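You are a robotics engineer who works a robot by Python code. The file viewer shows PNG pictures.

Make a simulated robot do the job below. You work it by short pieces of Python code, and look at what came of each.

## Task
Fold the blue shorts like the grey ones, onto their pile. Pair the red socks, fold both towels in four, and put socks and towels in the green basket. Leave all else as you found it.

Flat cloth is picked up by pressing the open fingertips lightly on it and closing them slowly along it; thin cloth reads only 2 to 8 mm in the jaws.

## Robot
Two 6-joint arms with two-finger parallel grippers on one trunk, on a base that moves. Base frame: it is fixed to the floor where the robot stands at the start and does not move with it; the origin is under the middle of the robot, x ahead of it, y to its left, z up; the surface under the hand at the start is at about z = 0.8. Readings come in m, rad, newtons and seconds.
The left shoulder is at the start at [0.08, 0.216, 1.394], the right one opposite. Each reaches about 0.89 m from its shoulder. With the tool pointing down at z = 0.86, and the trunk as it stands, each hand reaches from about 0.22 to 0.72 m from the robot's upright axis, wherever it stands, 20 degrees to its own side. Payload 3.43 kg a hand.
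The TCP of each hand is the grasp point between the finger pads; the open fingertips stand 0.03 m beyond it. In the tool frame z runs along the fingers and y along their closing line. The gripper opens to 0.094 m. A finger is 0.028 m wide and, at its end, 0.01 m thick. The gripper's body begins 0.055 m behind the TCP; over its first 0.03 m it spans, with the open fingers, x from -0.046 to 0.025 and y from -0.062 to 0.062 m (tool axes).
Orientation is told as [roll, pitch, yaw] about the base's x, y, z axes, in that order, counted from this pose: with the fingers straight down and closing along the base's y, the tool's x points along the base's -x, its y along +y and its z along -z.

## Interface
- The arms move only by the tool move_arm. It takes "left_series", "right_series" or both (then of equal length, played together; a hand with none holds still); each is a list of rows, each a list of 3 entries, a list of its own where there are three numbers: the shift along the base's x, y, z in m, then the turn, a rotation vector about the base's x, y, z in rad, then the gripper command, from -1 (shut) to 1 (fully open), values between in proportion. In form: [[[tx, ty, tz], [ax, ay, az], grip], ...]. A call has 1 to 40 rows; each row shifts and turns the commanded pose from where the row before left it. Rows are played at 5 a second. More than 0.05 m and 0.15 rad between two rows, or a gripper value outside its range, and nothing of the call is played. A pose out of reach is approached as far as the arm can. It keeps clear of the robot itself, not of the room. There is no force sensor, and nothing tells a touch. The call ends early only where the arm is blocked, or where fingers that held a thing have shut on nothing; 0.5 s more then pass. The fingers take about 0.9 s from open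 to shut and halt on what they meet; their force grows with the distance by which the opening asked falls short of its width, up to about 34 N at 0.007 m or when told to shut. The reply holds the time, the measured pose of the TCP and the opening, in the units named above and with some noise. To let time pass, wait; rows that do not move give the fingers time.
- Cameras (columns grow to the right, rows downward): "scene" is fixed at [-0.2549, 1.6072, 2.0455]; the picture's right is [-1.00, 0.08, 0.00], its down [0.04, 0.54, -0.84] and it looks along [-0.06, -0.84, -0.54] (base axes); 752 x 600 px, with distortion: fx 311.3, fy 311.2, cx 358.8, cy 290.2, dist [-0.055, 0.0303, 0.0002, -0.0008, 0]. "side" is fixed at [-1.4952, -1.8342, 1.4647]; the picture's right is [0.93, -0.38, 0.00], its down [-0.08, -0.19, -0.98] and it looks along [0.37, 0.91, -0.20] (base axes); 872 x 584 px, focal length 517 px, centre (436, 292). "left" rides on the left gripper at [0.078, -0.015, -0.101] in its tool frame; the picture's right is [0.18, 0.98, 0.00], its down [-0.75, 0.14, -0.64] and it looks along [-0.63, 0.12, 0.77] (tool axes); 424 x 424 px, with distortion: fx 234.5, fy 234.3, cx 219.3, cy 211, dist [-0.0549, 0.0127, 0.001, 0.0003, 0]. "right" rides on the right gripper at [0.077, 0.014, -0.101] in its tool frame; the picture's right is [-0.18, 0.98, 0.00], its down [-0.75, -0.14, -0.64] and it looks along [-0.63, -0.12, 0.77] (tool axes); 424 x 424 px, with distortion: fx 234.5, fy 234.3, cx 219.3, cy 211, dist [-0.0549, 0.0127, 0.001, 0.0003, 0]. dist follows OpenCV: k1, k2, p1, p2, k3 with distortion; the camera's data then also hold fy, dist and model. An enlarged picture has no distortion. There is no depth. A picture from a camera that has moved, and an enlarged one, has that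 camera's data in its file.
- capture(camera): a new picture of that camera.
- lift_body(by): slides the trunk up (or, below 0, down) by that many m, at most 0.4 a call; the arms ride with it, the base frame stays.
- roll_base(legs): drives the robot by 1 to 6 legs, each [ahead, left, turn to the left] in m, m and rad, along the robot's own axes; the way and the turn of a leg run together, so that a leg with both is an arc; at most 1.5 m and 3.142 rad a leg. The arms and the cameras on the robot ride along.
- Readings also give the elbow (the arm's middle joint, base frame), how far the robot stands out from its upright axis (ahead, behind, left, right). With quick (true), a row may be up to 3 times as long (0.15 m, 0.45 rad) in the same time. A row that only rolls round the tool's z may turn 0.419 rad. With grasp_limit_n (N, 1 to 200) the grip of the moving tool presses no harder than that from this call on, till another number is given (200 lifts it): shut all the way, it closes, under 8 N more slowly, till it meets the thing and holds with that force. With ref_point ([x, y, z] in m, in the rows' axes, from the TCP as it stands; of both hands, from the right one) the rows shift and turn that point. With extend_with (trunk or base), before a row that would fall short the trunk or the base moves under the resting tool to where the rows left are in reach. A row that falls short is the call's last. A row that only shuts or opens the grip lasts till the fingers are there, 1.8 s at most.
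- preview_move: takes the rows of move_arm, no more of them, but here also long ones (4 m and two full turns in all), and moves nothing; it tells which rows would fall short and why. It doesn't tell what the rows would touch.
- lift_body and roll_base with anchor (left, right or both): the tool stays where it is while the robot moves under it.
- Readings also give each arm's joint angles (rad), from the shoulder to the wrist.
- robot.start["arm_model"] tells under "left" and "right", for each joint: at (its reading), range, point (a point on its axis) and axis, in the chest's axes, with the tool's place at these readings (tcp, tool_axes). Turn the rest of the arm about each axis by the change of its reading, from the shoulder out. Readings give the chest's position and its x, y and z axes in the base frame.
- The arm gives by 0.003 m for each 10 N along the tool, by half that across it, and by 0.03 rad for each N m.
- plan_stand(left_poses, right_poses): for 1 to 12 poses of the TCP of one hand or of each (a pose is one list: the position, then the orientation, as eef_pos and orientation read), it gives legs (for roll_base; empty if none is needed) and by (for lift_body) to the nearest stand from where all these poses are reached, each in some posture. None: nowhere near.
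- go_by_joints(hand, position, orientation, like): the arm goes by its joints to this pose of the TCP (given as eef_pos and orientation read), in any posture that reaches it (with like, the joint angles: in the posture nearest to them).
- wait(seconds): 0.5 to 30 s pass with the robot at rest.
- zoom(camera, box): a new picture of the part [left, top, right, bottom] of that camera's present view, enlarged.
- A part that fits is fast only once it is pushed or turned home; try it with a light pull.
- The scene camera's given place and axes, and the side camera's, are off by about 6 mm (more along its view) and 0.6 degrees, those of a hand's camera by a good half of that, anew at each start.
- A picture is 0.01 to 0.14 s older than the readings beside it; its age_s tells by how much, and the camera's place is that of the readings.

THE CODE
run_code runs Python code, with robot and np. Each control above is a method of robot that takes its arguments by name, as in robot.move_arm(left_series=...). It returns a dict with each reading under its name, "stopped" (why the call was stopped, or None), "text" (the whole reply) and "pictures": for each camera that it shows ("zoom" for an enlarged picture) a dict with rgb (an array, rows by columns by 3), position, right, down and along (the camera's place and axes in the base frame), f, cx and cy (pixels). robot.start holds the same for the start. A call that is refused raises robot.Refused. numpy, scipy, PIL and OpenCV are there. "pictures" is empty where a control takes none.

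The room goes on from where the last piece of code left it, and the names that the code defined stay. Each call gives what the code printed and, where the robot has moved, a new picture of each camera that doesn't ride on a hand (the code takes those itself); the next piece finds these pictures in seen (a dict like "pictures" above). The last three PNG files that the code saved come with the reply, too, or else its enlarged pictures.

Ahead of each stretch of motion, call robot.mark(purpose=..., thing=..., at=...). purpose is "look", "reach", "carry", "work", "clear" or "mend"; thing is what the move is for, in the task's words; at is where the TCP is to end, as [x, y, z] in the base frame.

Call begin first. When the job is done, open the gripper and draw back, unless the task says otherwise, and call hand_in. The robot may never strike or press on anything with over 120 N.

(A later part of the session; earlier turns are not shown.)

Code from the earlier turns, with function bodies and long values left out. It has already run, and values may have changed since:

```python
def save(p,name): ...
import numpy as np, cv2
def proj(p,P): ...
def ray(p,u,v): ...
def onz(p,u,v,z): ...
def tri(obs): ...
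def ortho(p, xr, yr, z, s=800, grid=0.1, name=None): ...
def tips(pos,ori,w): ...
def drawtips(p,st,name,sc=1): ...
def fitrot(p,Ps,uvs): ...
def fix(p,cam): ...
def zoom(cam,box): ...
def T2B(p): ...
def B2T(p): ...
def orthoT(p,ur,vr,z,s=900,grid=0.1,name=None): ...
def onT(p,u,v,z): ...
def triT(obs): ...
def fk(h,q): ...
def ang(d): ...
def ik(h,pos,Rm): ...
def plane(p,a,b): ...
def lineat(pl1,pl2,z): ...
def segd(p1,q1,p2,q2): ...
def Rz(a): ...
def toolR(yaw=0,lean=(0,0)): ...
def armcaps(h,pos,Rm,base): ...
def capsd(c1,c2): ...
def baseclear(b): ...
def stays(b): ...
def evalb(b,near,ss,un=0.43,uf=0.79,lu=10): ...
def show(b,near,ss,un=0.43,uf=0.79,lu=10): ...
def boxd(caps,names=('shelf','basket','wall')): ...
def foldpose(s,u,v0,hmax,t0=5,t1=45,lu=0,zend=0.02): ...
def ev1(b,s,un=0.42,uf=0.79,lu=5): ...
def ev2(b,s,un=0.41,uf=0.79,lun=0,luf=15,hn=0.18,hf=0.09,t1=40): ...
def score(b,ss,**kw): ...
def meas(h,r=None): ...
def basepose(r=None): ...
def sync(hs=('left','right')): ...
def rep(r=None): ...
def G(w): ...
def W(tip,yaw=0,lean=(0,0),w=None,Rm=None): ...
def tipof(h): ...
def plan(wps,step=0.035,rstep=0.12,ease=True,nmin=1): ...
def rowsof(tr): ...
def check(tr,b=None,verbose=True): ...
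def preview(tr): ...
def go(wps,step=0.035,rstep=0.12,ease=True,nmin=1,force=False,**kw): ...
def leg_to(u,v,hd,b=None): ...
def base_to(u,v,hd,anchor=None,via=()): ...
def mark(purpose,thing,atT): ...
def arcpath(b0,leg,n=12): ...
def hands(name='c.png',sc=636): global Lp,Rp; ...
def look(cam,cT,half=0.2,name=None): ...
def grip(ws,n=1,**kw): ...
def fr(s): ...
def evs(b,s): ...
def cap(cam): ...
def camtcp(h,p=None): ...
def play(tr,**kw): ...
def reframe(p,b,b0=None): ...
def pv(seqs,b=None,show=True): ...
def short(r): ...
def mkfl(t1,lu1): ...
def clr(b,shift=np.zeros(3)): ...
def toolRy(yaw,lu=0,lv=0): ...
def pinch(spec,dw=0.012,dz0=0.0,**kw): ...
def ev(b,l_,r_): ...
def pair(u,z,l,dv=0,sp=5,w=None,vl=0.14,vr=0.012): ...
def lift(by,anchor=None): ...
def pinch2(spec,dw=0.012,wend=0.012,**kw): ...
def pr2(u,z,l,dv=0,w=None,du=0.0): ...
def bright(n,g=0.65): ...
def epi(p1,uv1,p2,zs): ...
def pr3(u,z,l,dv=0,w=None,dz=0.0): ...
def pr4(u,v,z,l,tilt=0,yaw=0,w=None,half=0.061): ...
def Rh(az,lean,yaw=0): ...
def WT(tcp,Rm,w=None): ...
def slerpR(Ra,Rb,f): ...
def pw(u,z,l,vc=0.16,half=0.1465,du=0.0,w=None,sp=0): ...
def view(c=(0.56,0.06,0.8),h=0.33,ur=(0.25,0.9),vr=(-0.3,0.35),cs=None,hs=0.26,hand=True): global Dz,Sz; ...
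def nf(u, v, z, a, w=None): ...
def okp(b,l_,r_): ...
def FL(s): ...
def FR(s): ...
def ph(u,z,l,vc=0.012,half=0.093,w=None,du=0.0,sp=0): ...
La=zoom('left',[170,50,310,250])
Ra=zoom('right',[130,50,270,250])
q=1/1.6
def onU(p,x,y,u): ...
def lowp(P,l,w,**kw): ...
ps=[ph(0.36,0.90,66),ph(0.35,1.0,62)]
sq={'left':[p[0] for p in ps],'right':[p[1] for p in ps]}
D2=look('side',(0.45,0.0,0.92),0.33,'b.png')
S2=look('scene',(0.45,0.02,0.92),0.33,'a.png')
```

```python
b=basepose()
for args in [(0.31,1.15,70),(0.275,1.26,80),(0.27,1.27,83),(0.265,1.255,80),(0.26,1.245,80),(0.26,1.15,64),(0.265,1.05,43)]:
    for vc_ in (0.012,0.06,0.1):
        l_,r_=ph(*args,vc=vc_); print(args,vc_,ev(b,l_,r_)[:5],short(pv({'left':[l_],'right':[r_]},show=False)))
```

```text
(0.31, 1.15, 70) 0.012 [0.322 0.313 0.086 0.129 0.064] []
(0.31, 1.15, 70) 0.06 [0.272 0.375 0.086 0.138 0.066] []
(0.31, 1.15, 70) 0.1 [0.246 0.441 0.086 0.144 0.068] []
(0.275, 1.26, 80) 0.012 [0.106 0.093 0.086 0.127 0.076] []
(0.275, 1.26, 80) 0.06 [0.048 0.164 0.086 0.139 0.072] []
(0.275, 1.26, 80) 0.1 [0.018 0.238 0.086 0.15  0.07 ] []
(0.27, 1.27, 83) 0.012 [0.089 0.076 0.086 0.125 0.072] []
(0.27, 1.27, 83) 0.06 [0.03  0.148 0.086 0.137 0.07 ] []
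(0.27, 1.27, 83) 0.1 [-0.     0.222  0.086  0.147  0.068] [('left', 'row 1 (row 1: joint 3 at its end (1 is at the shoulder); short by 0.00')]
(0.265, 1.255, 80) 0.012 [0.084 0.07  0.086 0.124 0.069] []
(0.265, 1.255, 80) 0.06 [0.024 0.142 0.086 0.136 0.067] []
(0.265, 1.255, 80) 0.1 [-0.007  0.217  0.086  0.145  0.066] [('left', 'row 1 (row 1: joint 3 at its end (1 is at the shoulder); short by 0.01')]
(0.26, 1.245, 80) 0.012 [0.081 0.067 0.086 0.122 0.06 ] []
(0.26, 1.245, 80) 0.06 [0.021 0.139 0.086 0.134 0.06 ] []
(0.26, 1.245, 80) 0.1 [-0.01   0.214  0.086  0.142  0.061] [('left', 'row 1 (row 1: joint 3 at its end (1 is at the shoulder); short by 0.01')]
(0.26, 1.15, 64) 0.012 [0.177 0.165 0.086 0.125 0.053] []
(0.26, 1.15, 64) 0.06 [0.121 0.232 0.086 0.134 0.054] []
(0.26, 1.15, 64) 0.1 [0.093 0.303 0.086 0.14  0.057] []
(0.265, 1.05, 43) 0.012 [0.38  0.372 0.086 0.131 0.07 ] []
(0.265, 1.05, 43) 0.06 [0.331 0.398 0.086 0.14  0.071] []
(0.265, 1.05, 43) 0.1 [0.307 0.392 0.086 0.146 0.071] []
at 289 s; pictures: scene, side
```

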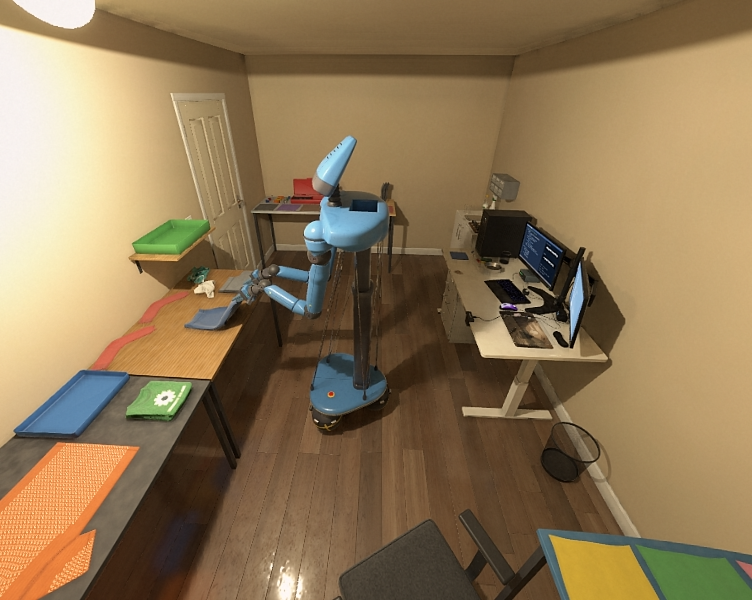

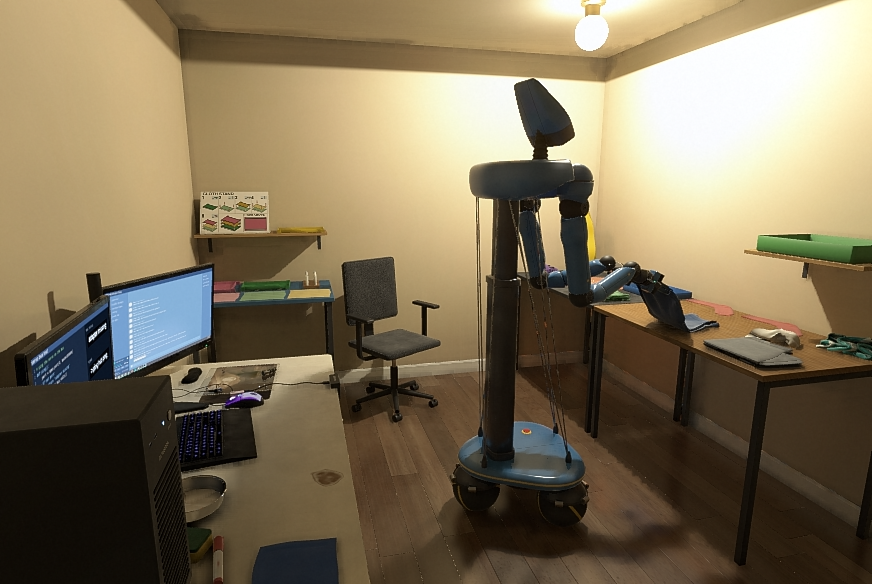

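```python
ps=[ph(0.315,1.15,70),ph(0.272,1.266,81,vc=0.02)]
sq={'left':[p[0] for p in ps],'right':[p[1] for p in ps]}
print(short(pv(sq,show=False)))
r=go(sq,step=0.033)
hands(); D2=look('side',(0.33,0.0,1.0),0.4,'b.png'); bright('b.png',0.6);S2=look('scene',(0.33,0.02,1.0),0.36,'a.png')
```

```text
[]
rows 10 {'ml': (0.083, 10), 'mr': (0.091, 10), 'arms': (0.086, 10), 'stay': (0.061, 1), 'box': (0.403, 2), 'low': (0.203, 0)}
t 291.2 stopped: None  base u -0.294 v 0.023 hd -0.6 chest 1.387
  left tcp [0.2425 0.112  1.2712] err [ 0.0001 -0.001   0.0005] rot err 0.002 z [ 0.99  0.   -0.16] w 0.0056
  right tcp [ 0.2433 -0.0737  1.2705] err [ 0.0009 -0.0007 -0.0002] rot err 0.006 z [ 0.99  0.   -0.16] w 0.0068
at 295 s; pictures: scene, side, c.png, b.png, a.png
```

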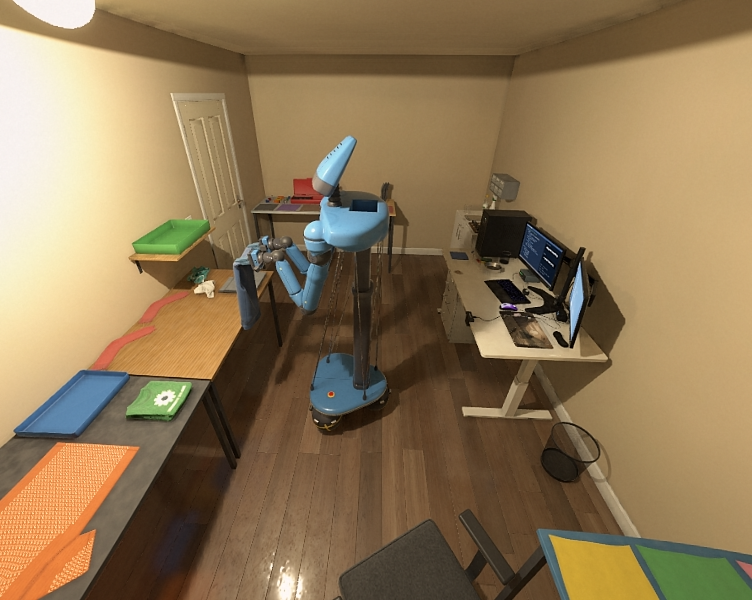

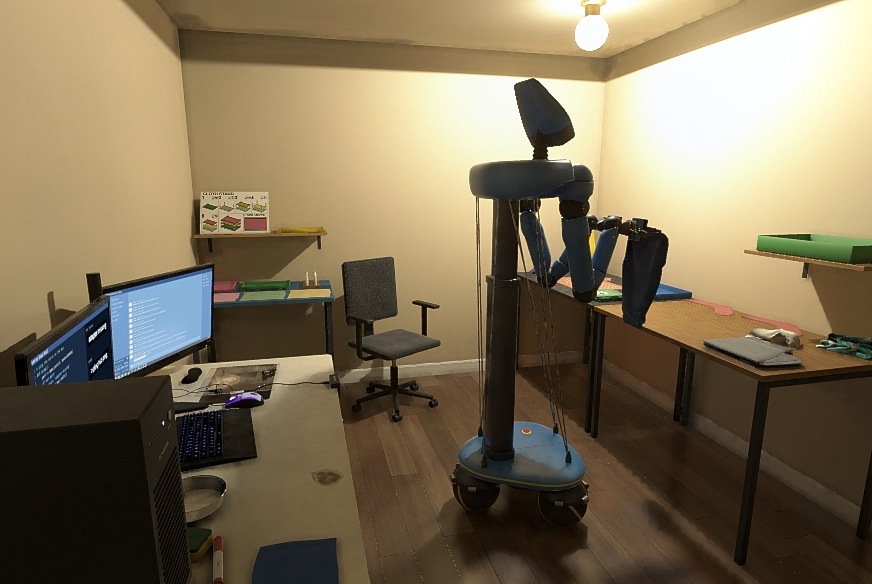

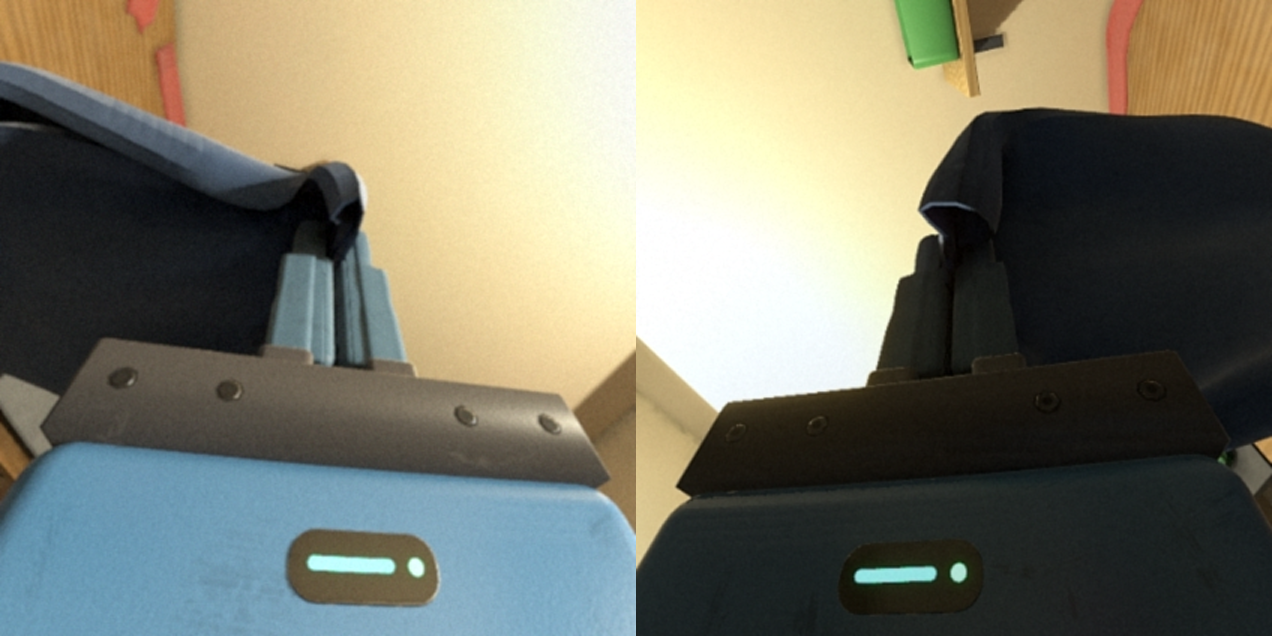

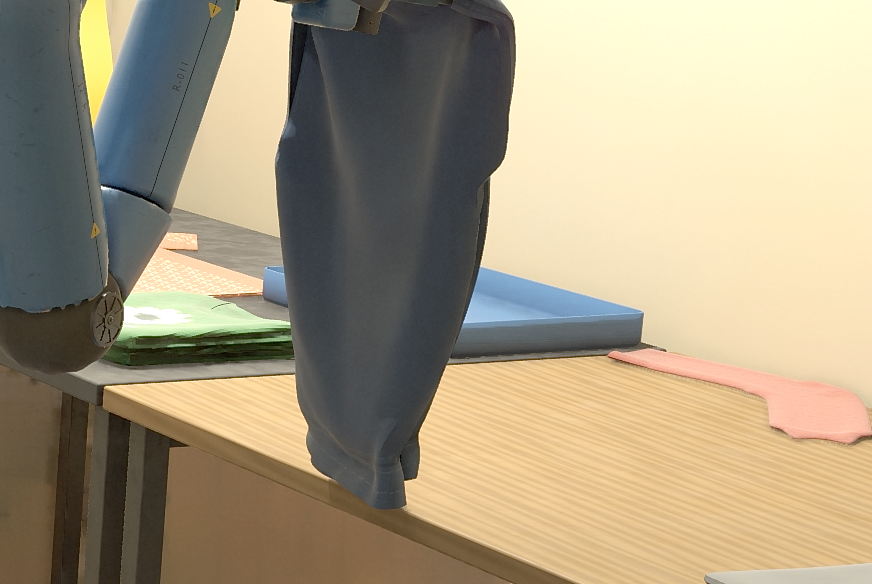

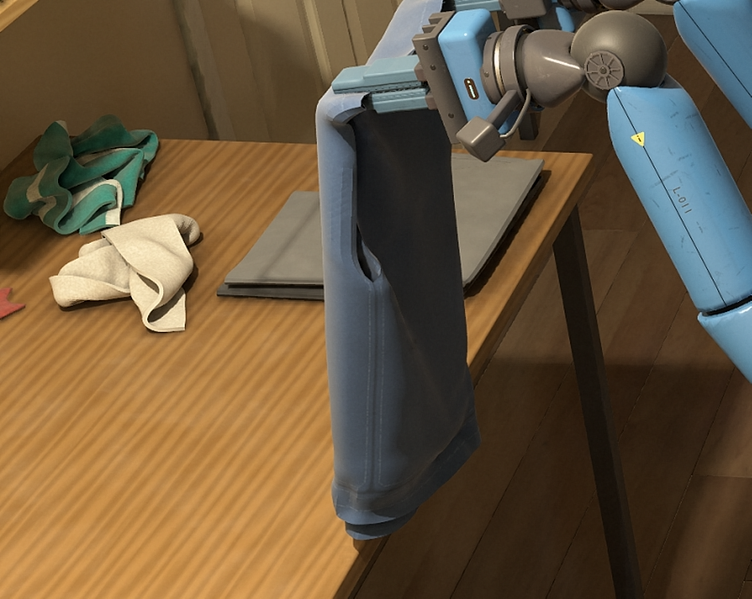

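```python
print(triT([(S2,355,538),(D2,315,468)]),triT([(S2,480,445),(D2,400,507)]))
for z in (0.82,0.835): print([onT(S2,*q,z).round(3) for q in [(340,525),(355,538),(400,530),(480,445)]],[onT(D2,*q,z).round(3) for q in [(315,468),(400,507),(415,480)]])
```

```text
(array([0.3378, 0.1456, 0.8142]), array([0.0075, 0.0075])) (array([ 0.2893, -0.0193,  0.8133]), array([0.0098, 0.0098]))
[array([0.363, 0.127, 0.82 ]), array([0.342, 0.144, 0.82 ]), array([0.306, 0.131, 0.82 ]), array([0.275, 0.001, 0.82 ])] [array([0.306, 0.111, 0.82 ]), array([ 0.297, -0.021,  0.82 ]), array([0.366, 0.053, 0.82 ])]
[array([0.353, 0.144, 0.835]), array([0.333, 0.161, 0.835]), array([0.296, 0.148, 0.835]), array([0.266, 0.02 , 0.835])] [array([0.27 , 0.061, 0.835]), array([ 0.261, -0.067,  0.835]), array([0.329, 0.005, 0.835])]
at 295 s; pictures: none, as the robot has not moved
```

```python
base_to(-0.335,0.10,0)
tl,tr_=tipof('left'),tipof('right'); print(tl,tr_); vcn=(tl[1]+tr_[1])/2
ps=[ph(0.232,1.16,65,vc=vcn),ph(0.245,1.05,43,vc=vcn),ph(0.27,0.96,24,vc=vcn),ph(0.305,0.90,13,vc=vcn)]
sq={'left':[p[0] for p in ps],'right':[p[1] for p in ps]}
print(short(pv(sq,show=False)))
r=go(sq,step=0.036)
hands(); D2=look('side',(0.33,0.1,0.72),0.4,'b.png'); bright('b.png',0.6);S2=look('scene',(0.33,0.1,0.75),0.36,'a.png')
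```

```text
t 299.4 stopped: None  base u -0.333 v 0.095 hd -0.2 chest 1.387
  left tcp [0.2015 0.1955 1.2708] err [0. 0. 0.] rot err 0.000 z [ 0.99  0.01 -0.16] w 0.0056
  right tcp [0.2041 0.01   1.2702] err [0. 0. 0.] rot err 0.000 z [ 0.99  0.01 -0.16] w 0.0068
[0.2311 0.1959 1.2661] [0.2337 0.0104 1.2653]
[]
rows 12 {'ml': (0.075, 0), 'mr': (0.1, 0), 'arms': (0.085, 0), 'stay': (0.061, 3), 'box': (0.414, 12), 'low': (0.176, 12)}
t 303.7 stopped: None  base u -0.333 v 0.095 hd -0.2 chest 1.387
  left tcp [0.2985 0.195  0.9283] err [ 0.0003 -0.0011 -0.0009] rot err 0.004 z [ 0.23  0.   -0.97] w 0.0056
  right tcp [0.2977 0.0092 0.9289] err [-0.0005 -0.0009 -0.0003] rot err 0.004 z [ 0.23 -0.   -0.97] w 0.0068
at 307 s; pictures: scene, side, c.png, b.png, a.png
```

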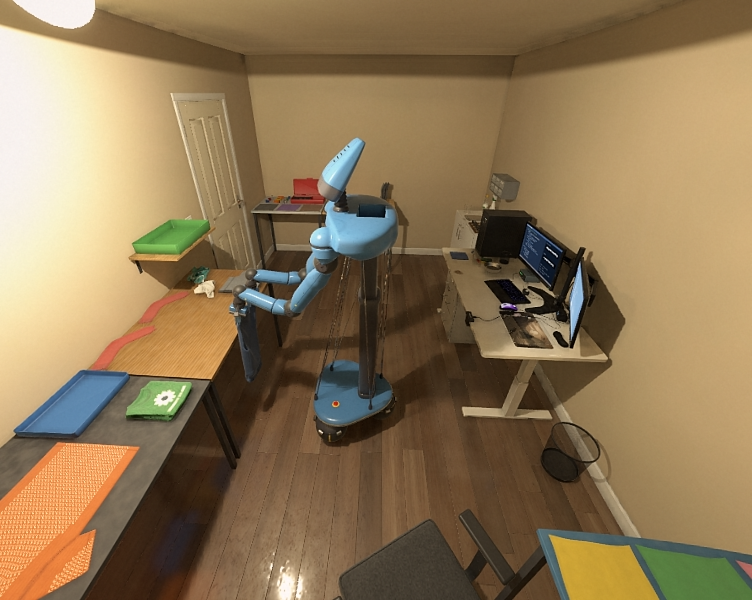

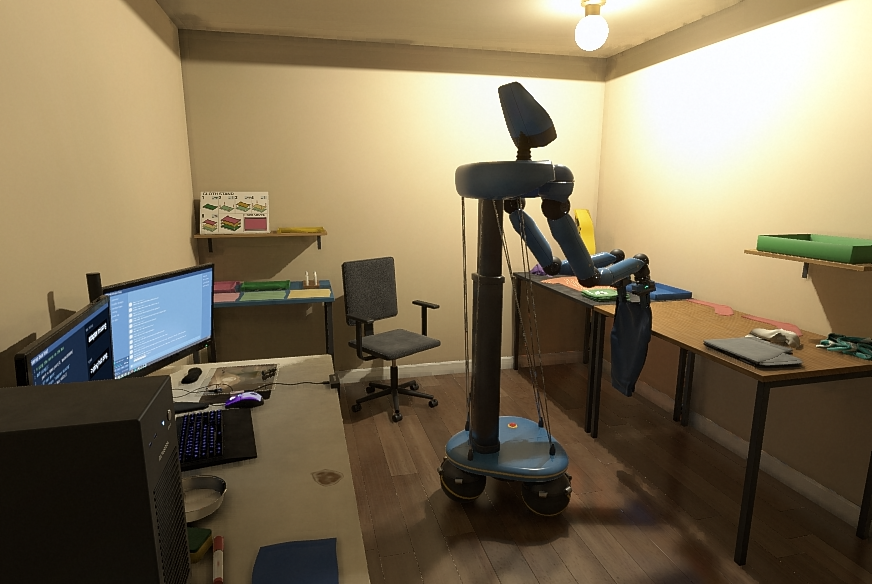

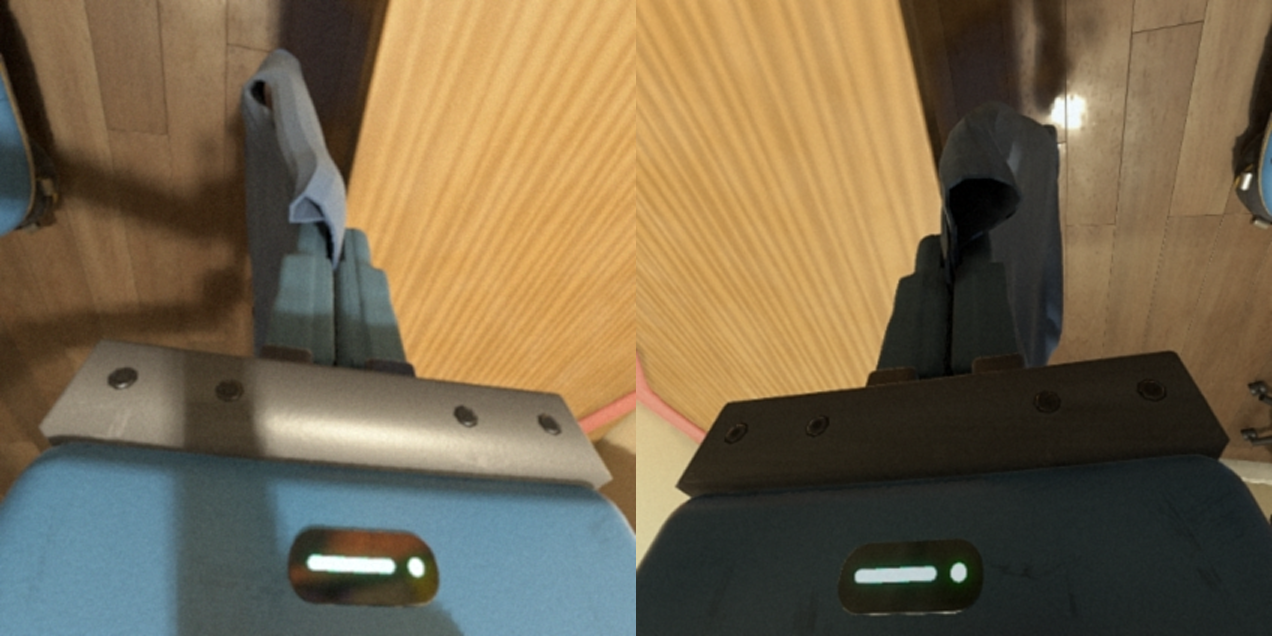

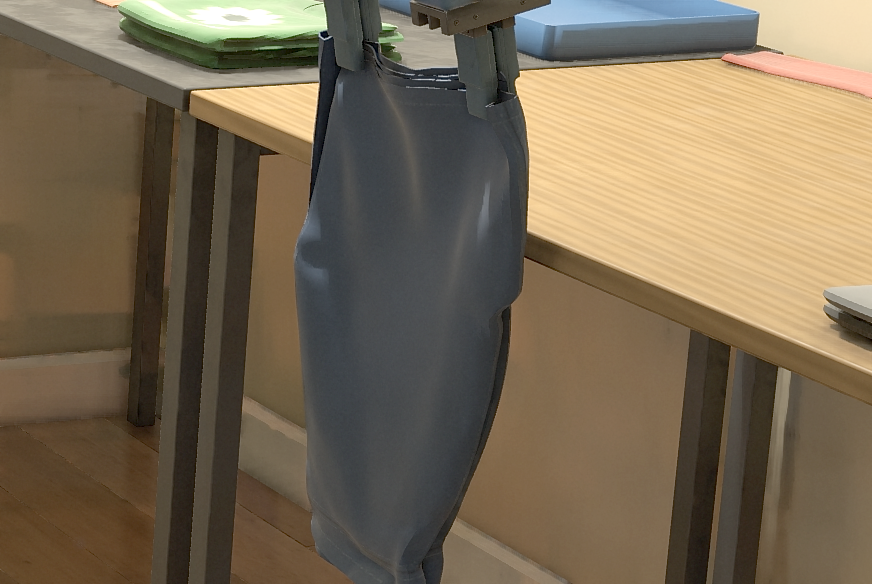

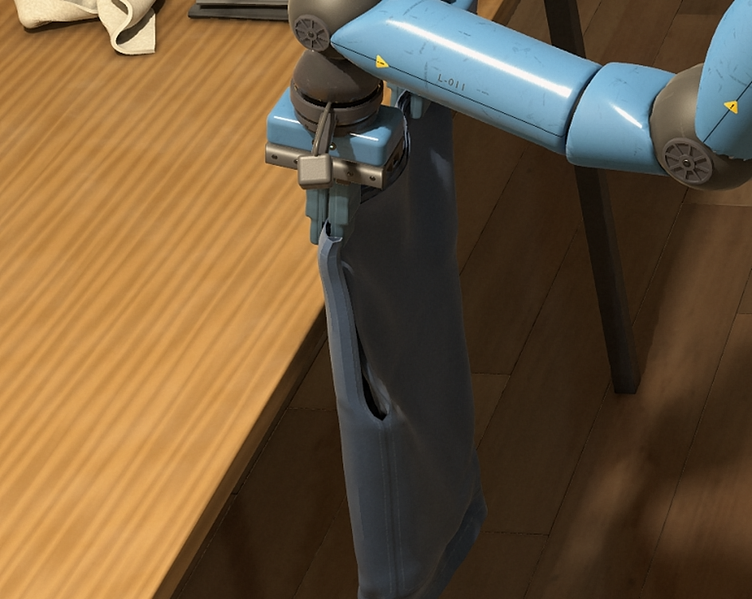

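```python
b=basepose(); base_to(b[0]+0.385,b[1],0)
print(tipof('left'),tipof('right'))
view(c=(0.52,0.1,0.82),h=0.38,ur=(0.2,0.9),vr=(-0.2,0.4),hs=0.33)
```

```text
t 314.6 stopped: None  base u 0.064 v 0.094 hd -0.2 chest 1.387
  left tcp [0.6996 0.1936 0.9289] err [0. 0. 0.] rot err 0.000 z [ 0.23  0.   -0.97] w 0.0056
  right tcp [0.6987 0.0076 0.9291] err [0. 0. 0.] rot err 0.000 z [ 0.23 -0.   -0.97] w 0.0068
[0.7064 0.1936 0.8997] [0.7056 0.0076 0.8999]
at 316 s; pictures: scene, side, a.png, b.png, c.png
```

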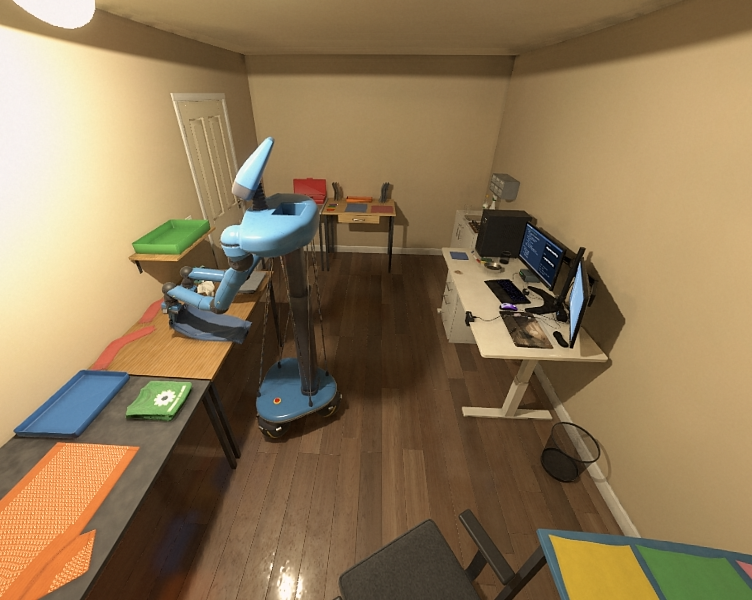

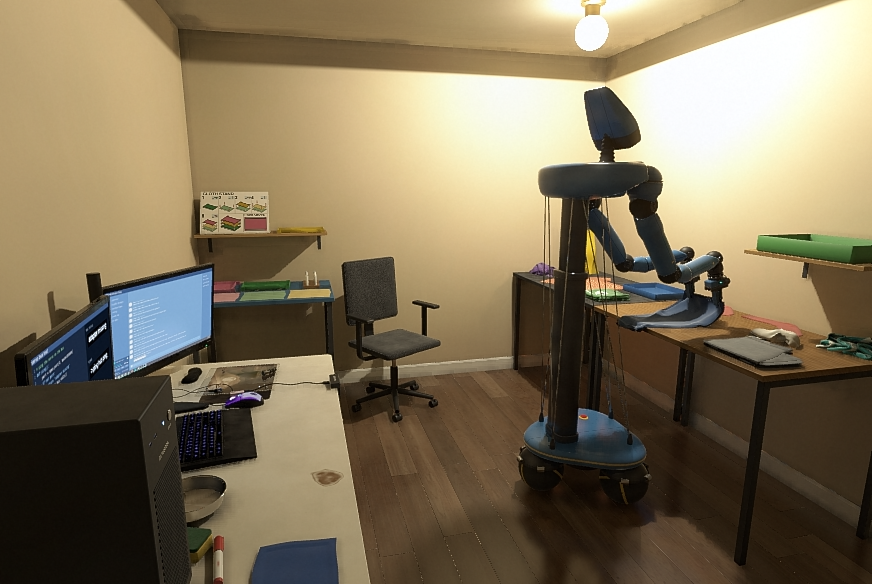

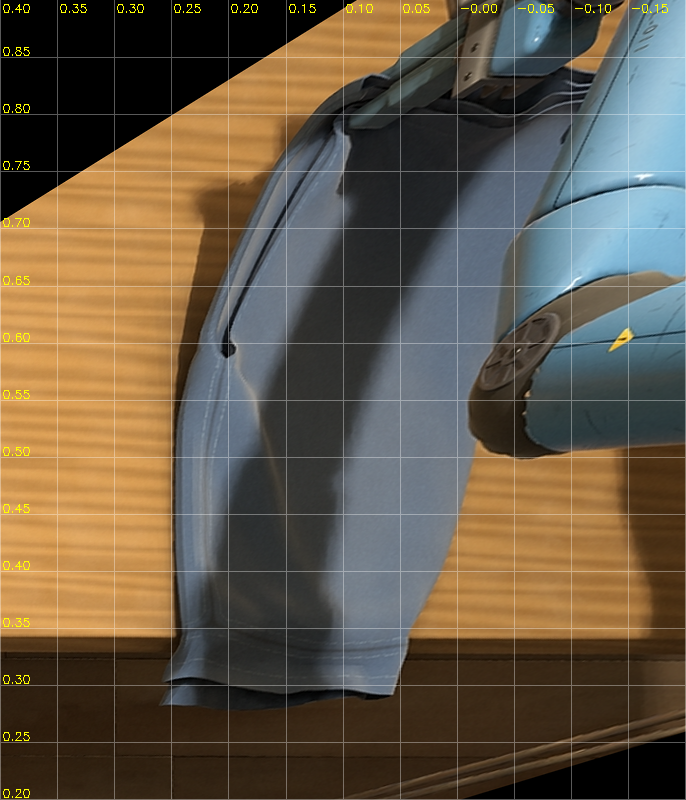

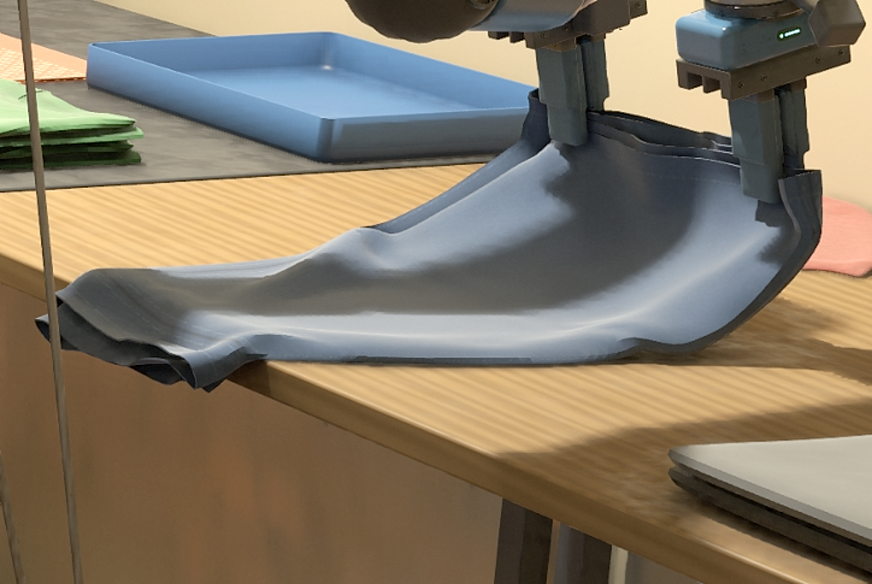

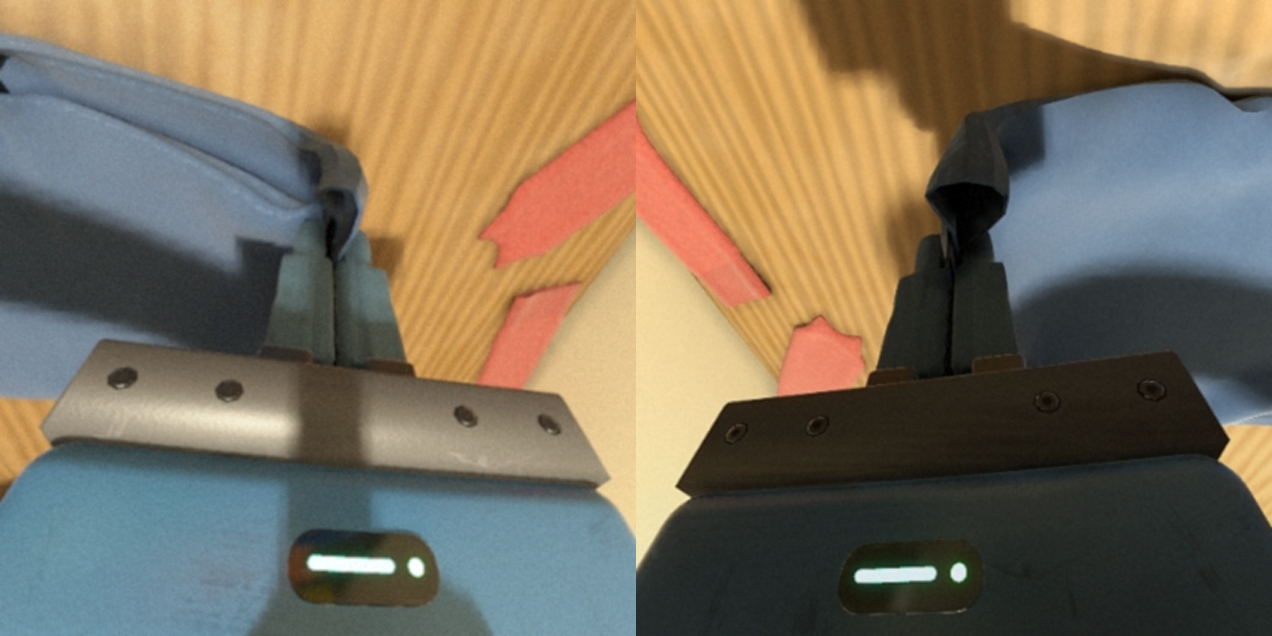

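```python
vcn=0.101
ps=[ph(0.724,0.86,10,vc=vcn),ph(0.738,0.82,7,vc=vcn),ph(0.757,0.823,11,vc=vcn,w=0.042),ph(0.785,0.827,18,vc=vcn),ph(0.808,0.83,24,vc=vcn),ph(0.775,0.885,25,vc=vcn,w=0.06)]
sq={'left':[p[0] for p in ps],'right':[p[1] for p in ps]}
print(short(pv(sq,show=False)))
r=go(sq,step=[0.028,0.025,0.018,0.018,0.018,0.035])
view(c=(0.55,0.1,0.82),h=0.38,ur=(0.2,0.9),vr=(-0.2,0.4),hs=0.33)
```

```text
[]
rows 11 {'ml': (0.078, 8), 'mr': (0.048, 8), 'arms': (0.086, 11), 'stay': (0.084, 11), 'box': (0.066, 2), 'low': (0.077, 8)}
t 318.6 stopped: None  base u 0.063 v 0.094 hd -0.2 chest 1.387
  left tcp [0.7621 0.1942 0.9125] err [-0.0002  0.0002  0.0003] rot err 0.002 z [ 0.42  0.   -0.91] w 0.0600
  right tcp [0.7622 0.0081 0.9123] err [-0.0001  0.0001  0.0001] rot err 0.004 z [ 0.42  0.   -0.91] w 0.0596
at 319 s; pictures: scene, side, a.png, b.png, c.png
```

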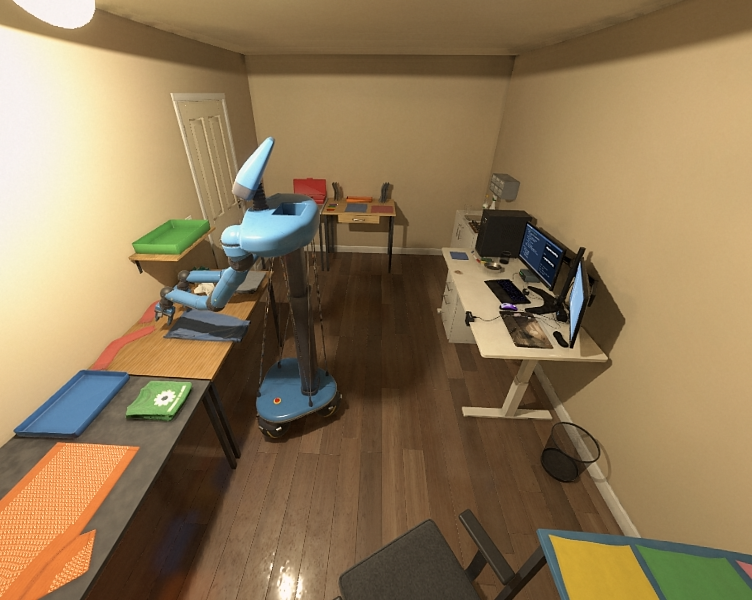

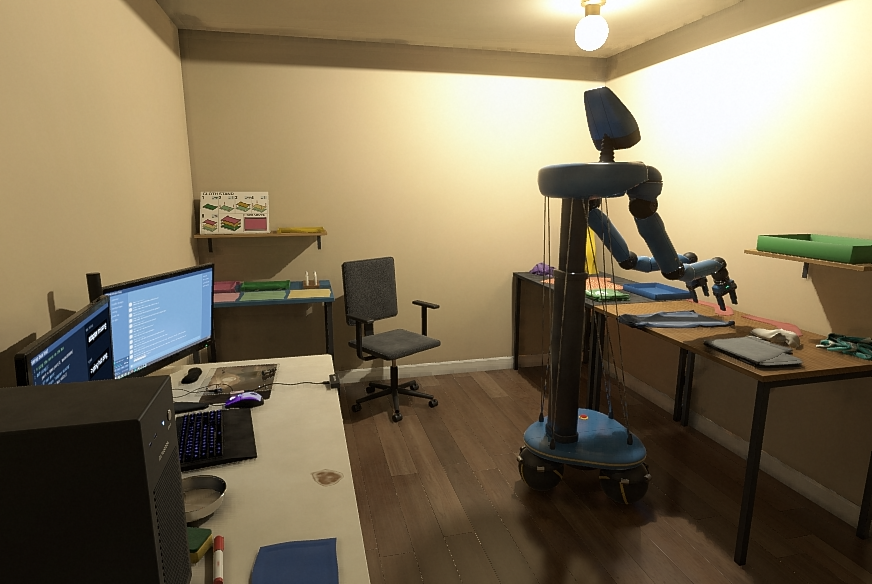

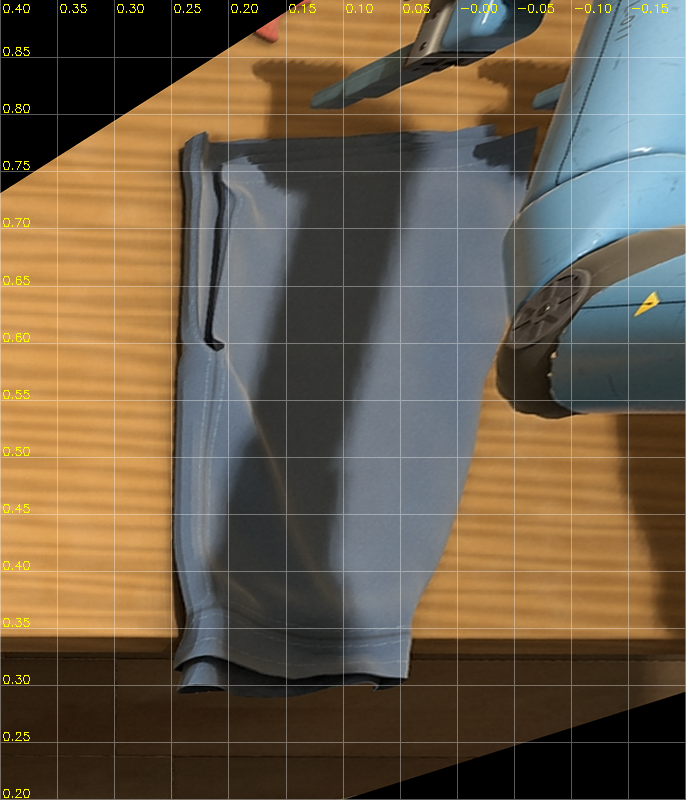

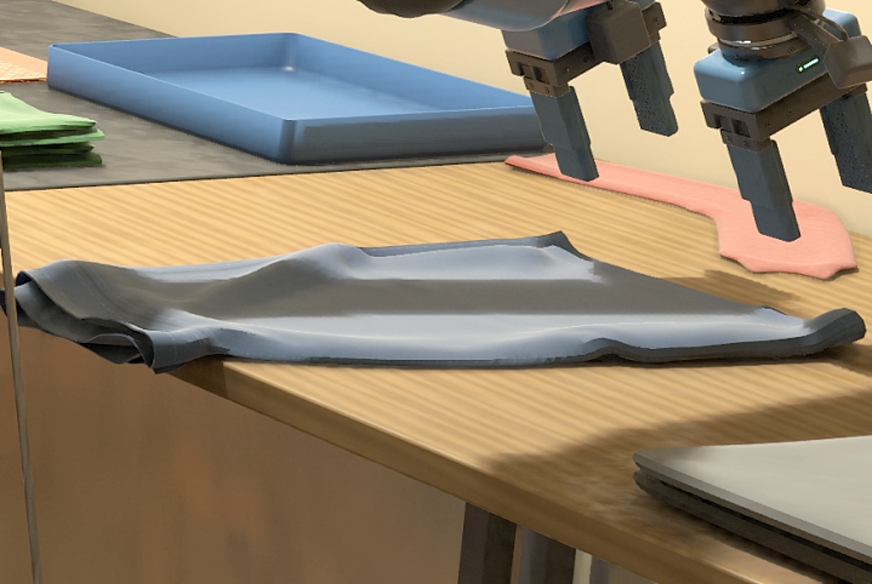

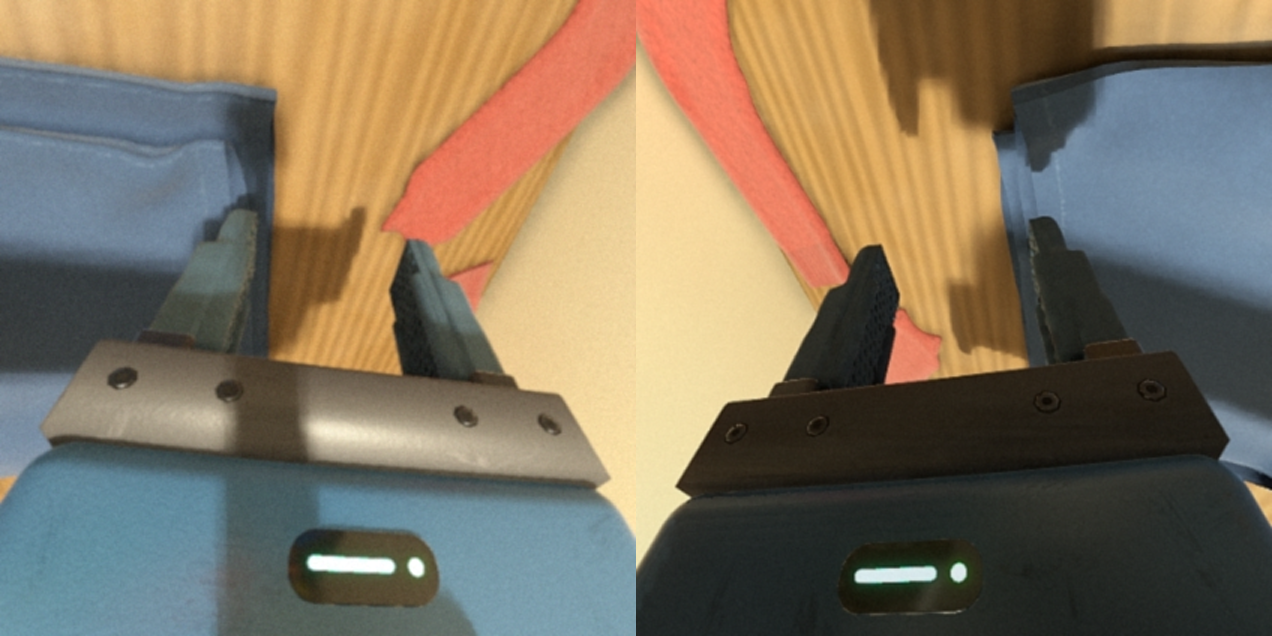

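```python
mark('reach','waistband of the blue shorts',(0.31,0.21,0.825))
b=(-0.35,0.147,0,1.387)
for args in [(0.25,0.80,68),(0.345,0.82,68),(0.27,0.88,60),(0.2,0.94,45),(0.17,0.97,28),(0.15,0.96,22)]:
    l_,r_=ph(*args,vc=0.147,half=0.063,sp=3); print(args,ev(b,l_,r_),short(pv({'left':[l_],'right':[r_]},b=b,show=False)))
```

```text
(0.25, 0.8, 68) [0.665 0.665 0.033 0.128 0.045 0.653 0.611 0.158] []
(0.345, 0.82, 68) [0.362 0.362 0.033 0.15  0.082 0.573 0.526 0.078] []
(0.27, 0.88, 60) [0.997 0.997 0.034 0.13  0.048 0.598 0.552 0.175] []
(0.2, 0.94, 45) [0.59  0.59  0.035 0.132 0.04  0.621 0.582 0.272] []
(0.17, 0.97, 28) [0.318 0.318 0.036 0.129 0.061 0.613 0.573 0.304] []
(0.15, 0.96, 22) [0.22  0.22  0.036 0.129 0.063 0.621 0.581 0.301] []
at 319 s; pictures: scene, side
```

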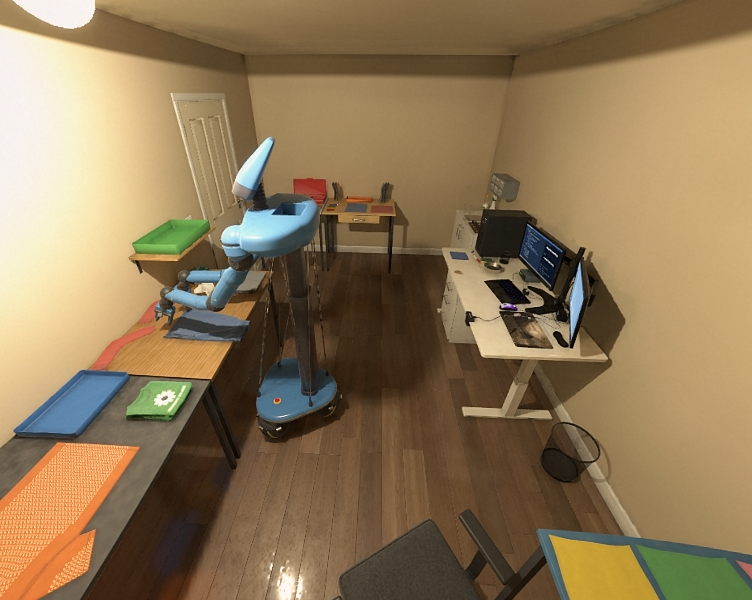

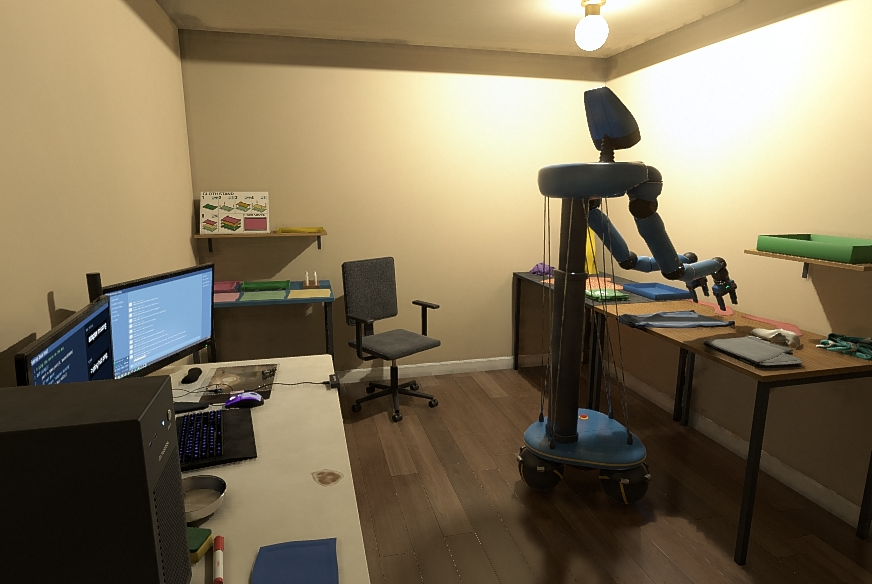

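```python
base_to(-0.35,0.147,0)
kw=dict(vc=0.147,half=0.063,sp=3)
ps=[ph(0.285,0.885,42,vc=0.15,half=0.078,sp=2,w=0.065),ph(0.245,0.845,58,w=0.07,**kw),ph(0.25,0.81,68,w=0.07,**kw)]
sq={'left':[p[0] for p in ps],'right':[p[1] for p in ps]}
print(short(pv(sq,show=False)))
r=go(sq,step=0.035)
hands(); D2=look('side',(0.31,0.15,0.81),0.15,'b.png'); bright('b.png',0.6);S2=look('scene',(0.33,0.15,0.81),0.16,'a.png'); bright('c.png',0.7)
```

```text
t 321.7 stopped: None  base u -0.351 v 0.144 hd 0.8 chest 1.387
  left tcp [0.3396 0.257  0.913 ] err [0. 0. 0.] rot err 0.000 z [ 0.42  0.01 -0.91] w 0.0600
  right tcp [0.3429 0.0713 0.9131] err [0. 0. 0.] rot err 0.000 z [ 0.42  0.01 -0.91] w 0.0596
[]
rows 8 {'ml': (0.592, 0), 'mr': (0.556, 0), 'arms': (0.033, 8), 'stay': (0.041, 6), 'box': (0.411, 0), 'low': (0.144, 0)}
t 323.8 stopped: None  base u -0.351 v 0.144 hd 0.8 chest 1.387
  left tcp [0.2237 0.211  0.8206] err [ 0.0015 -0.0003 -0.0006] rot err 0.002 z [ 0.93 -0.04 -0.37] w 0.0704
  right tcp [0.2231 0.083  0.8197] err [ 0.0009  0.0002 -0.0015] rot err 0.003 z [ 0.93  0.04 -0.37] w 0.0684
at 324 s; pictures: scene, side, b.png, a.png, c.png
```

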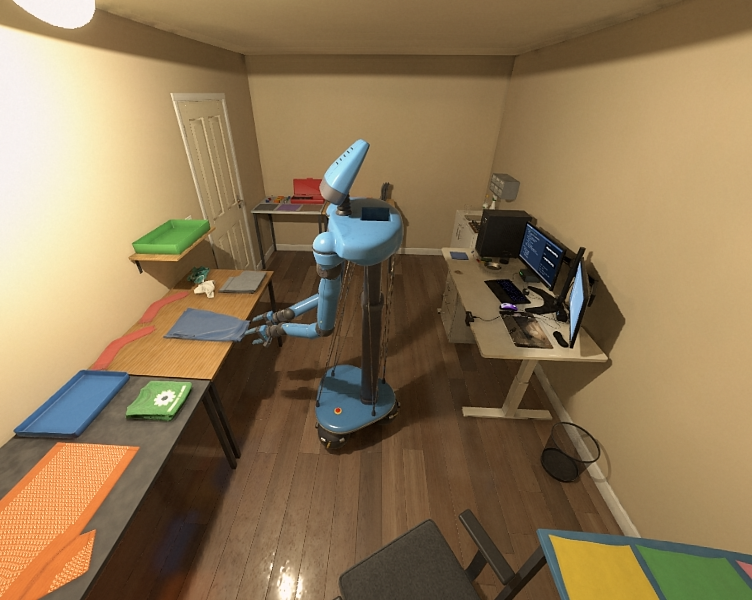

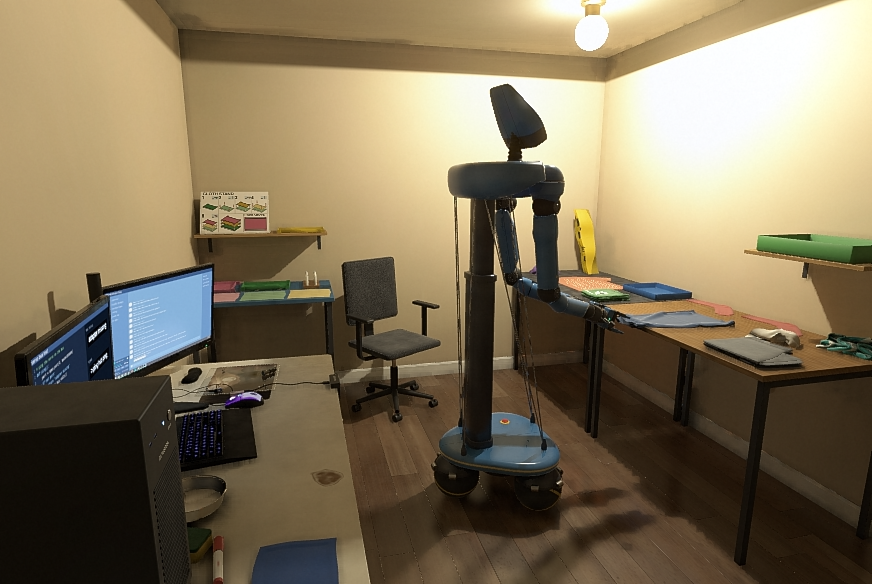

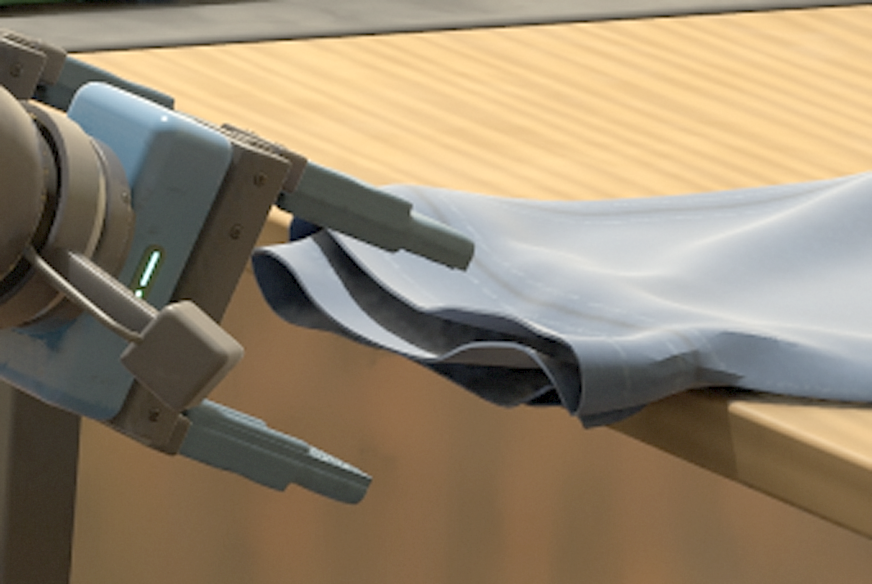

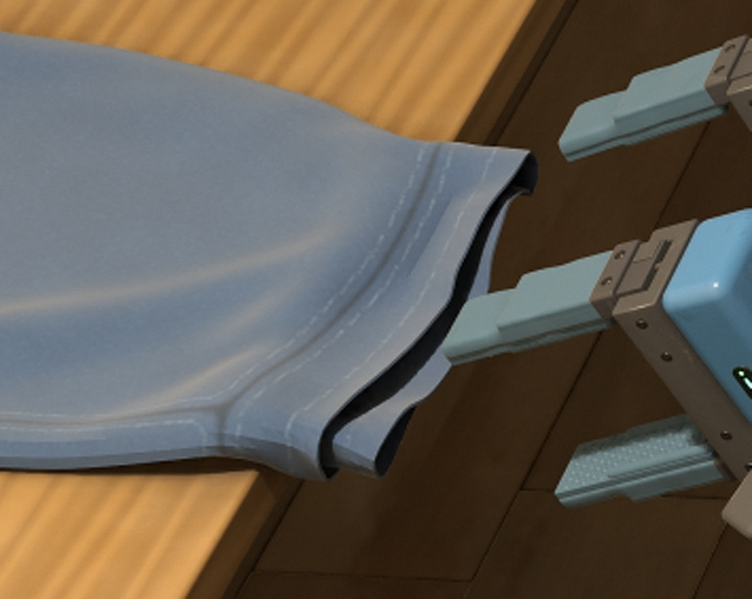

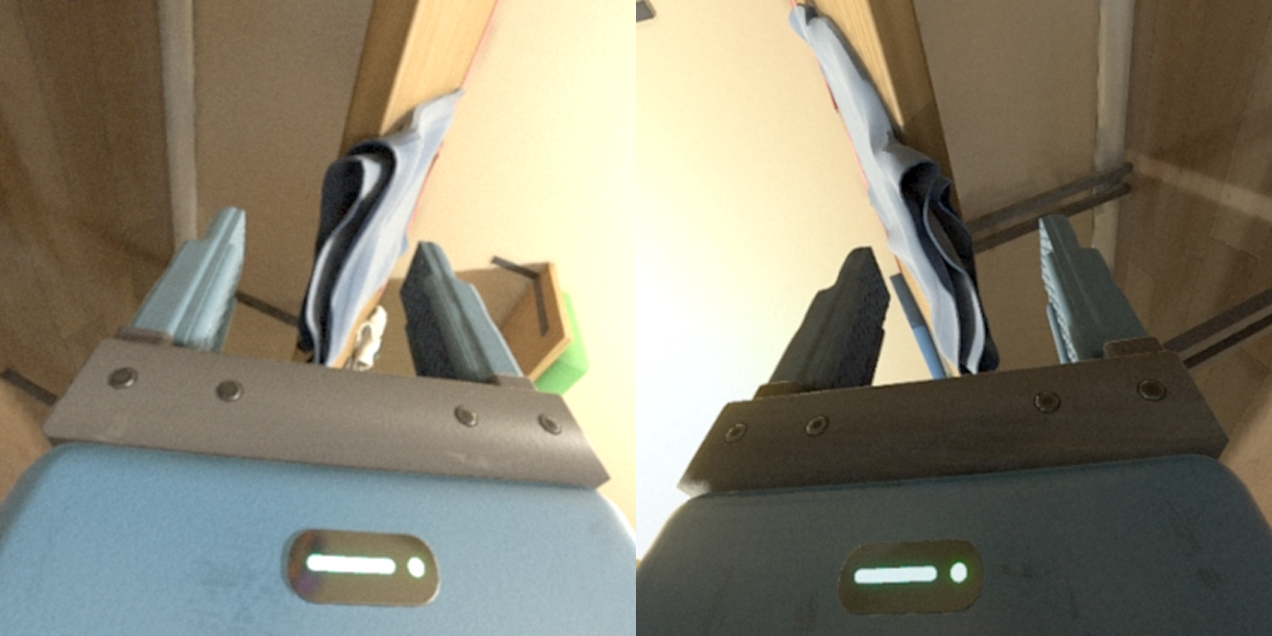

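```python
ps=[lowp((0.295,0.777),68,0.066,**kw),lowp((0.329,0.779),68,0.062,**kw),lowp((0.333,0.80),68,0.044,**kw),lowp((0.339,0.811),68,0.03,**kw)]
sq={'left':[p[0] for p in ps],'right':[p[1] for p in ps]}
print(short(pv(sq,show=False)))
r=go(sq,step=[0.028,0.02,0.014,0.012])
r=grip({'left':0.0,'right':0.0},n=1)
hands(); D2=look('side',(0.31,0.15,0.81),0.15,'b.png'); bright('b.png',0.6);S2=look('scene',(0.33,0.15,0.81),0.16,'a.png'); bright('c.png',0.7)
```

```text
[]
rows 7 {'ml': (0.313, 5), 'mr': (0.336, 5), 'arms': (0.033, 7), 'stay': (0.043, 0), 'box': (0.523, 7), 'low': (0.078, 5)}
t 326.2 stopped: None  base u -0.351 v 0.144 hd 0.8 chest 1.387
  left tcp [0.3174 0.2109 0.8359] err [ 0.0006 -0.0004 -0.0002] rot err 0.006 z [ 0.92 -0.04 -0.38] w 0.0300
  right tcp [0.3183 0.0824 0.8353] err [ 0.0015 -0.0003 -0.0008] rot err 0.004 z [ 0.93  0.04 -0.38] w 0.0296
t 327.8 stopped: None  base u -0.351 v 0.144 hd 0.8 chest 1.387
  left tcp [0.3174 0.2108 0.8356] err [ 0.0006 -0.0005 -0.0005] rot err 0.006 z [ 0.92 -0.04 -0.38] w 0.0064
  right tcp [0.3186 0.0825 0.8353] err [ 0.0018 -0.0003 -0.0008] rot err 0.005 z [ 0.92  0.04 -0.38] w 0.0072
at 330 s; pictures: scene, side, b.png, a.png, c.png
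```

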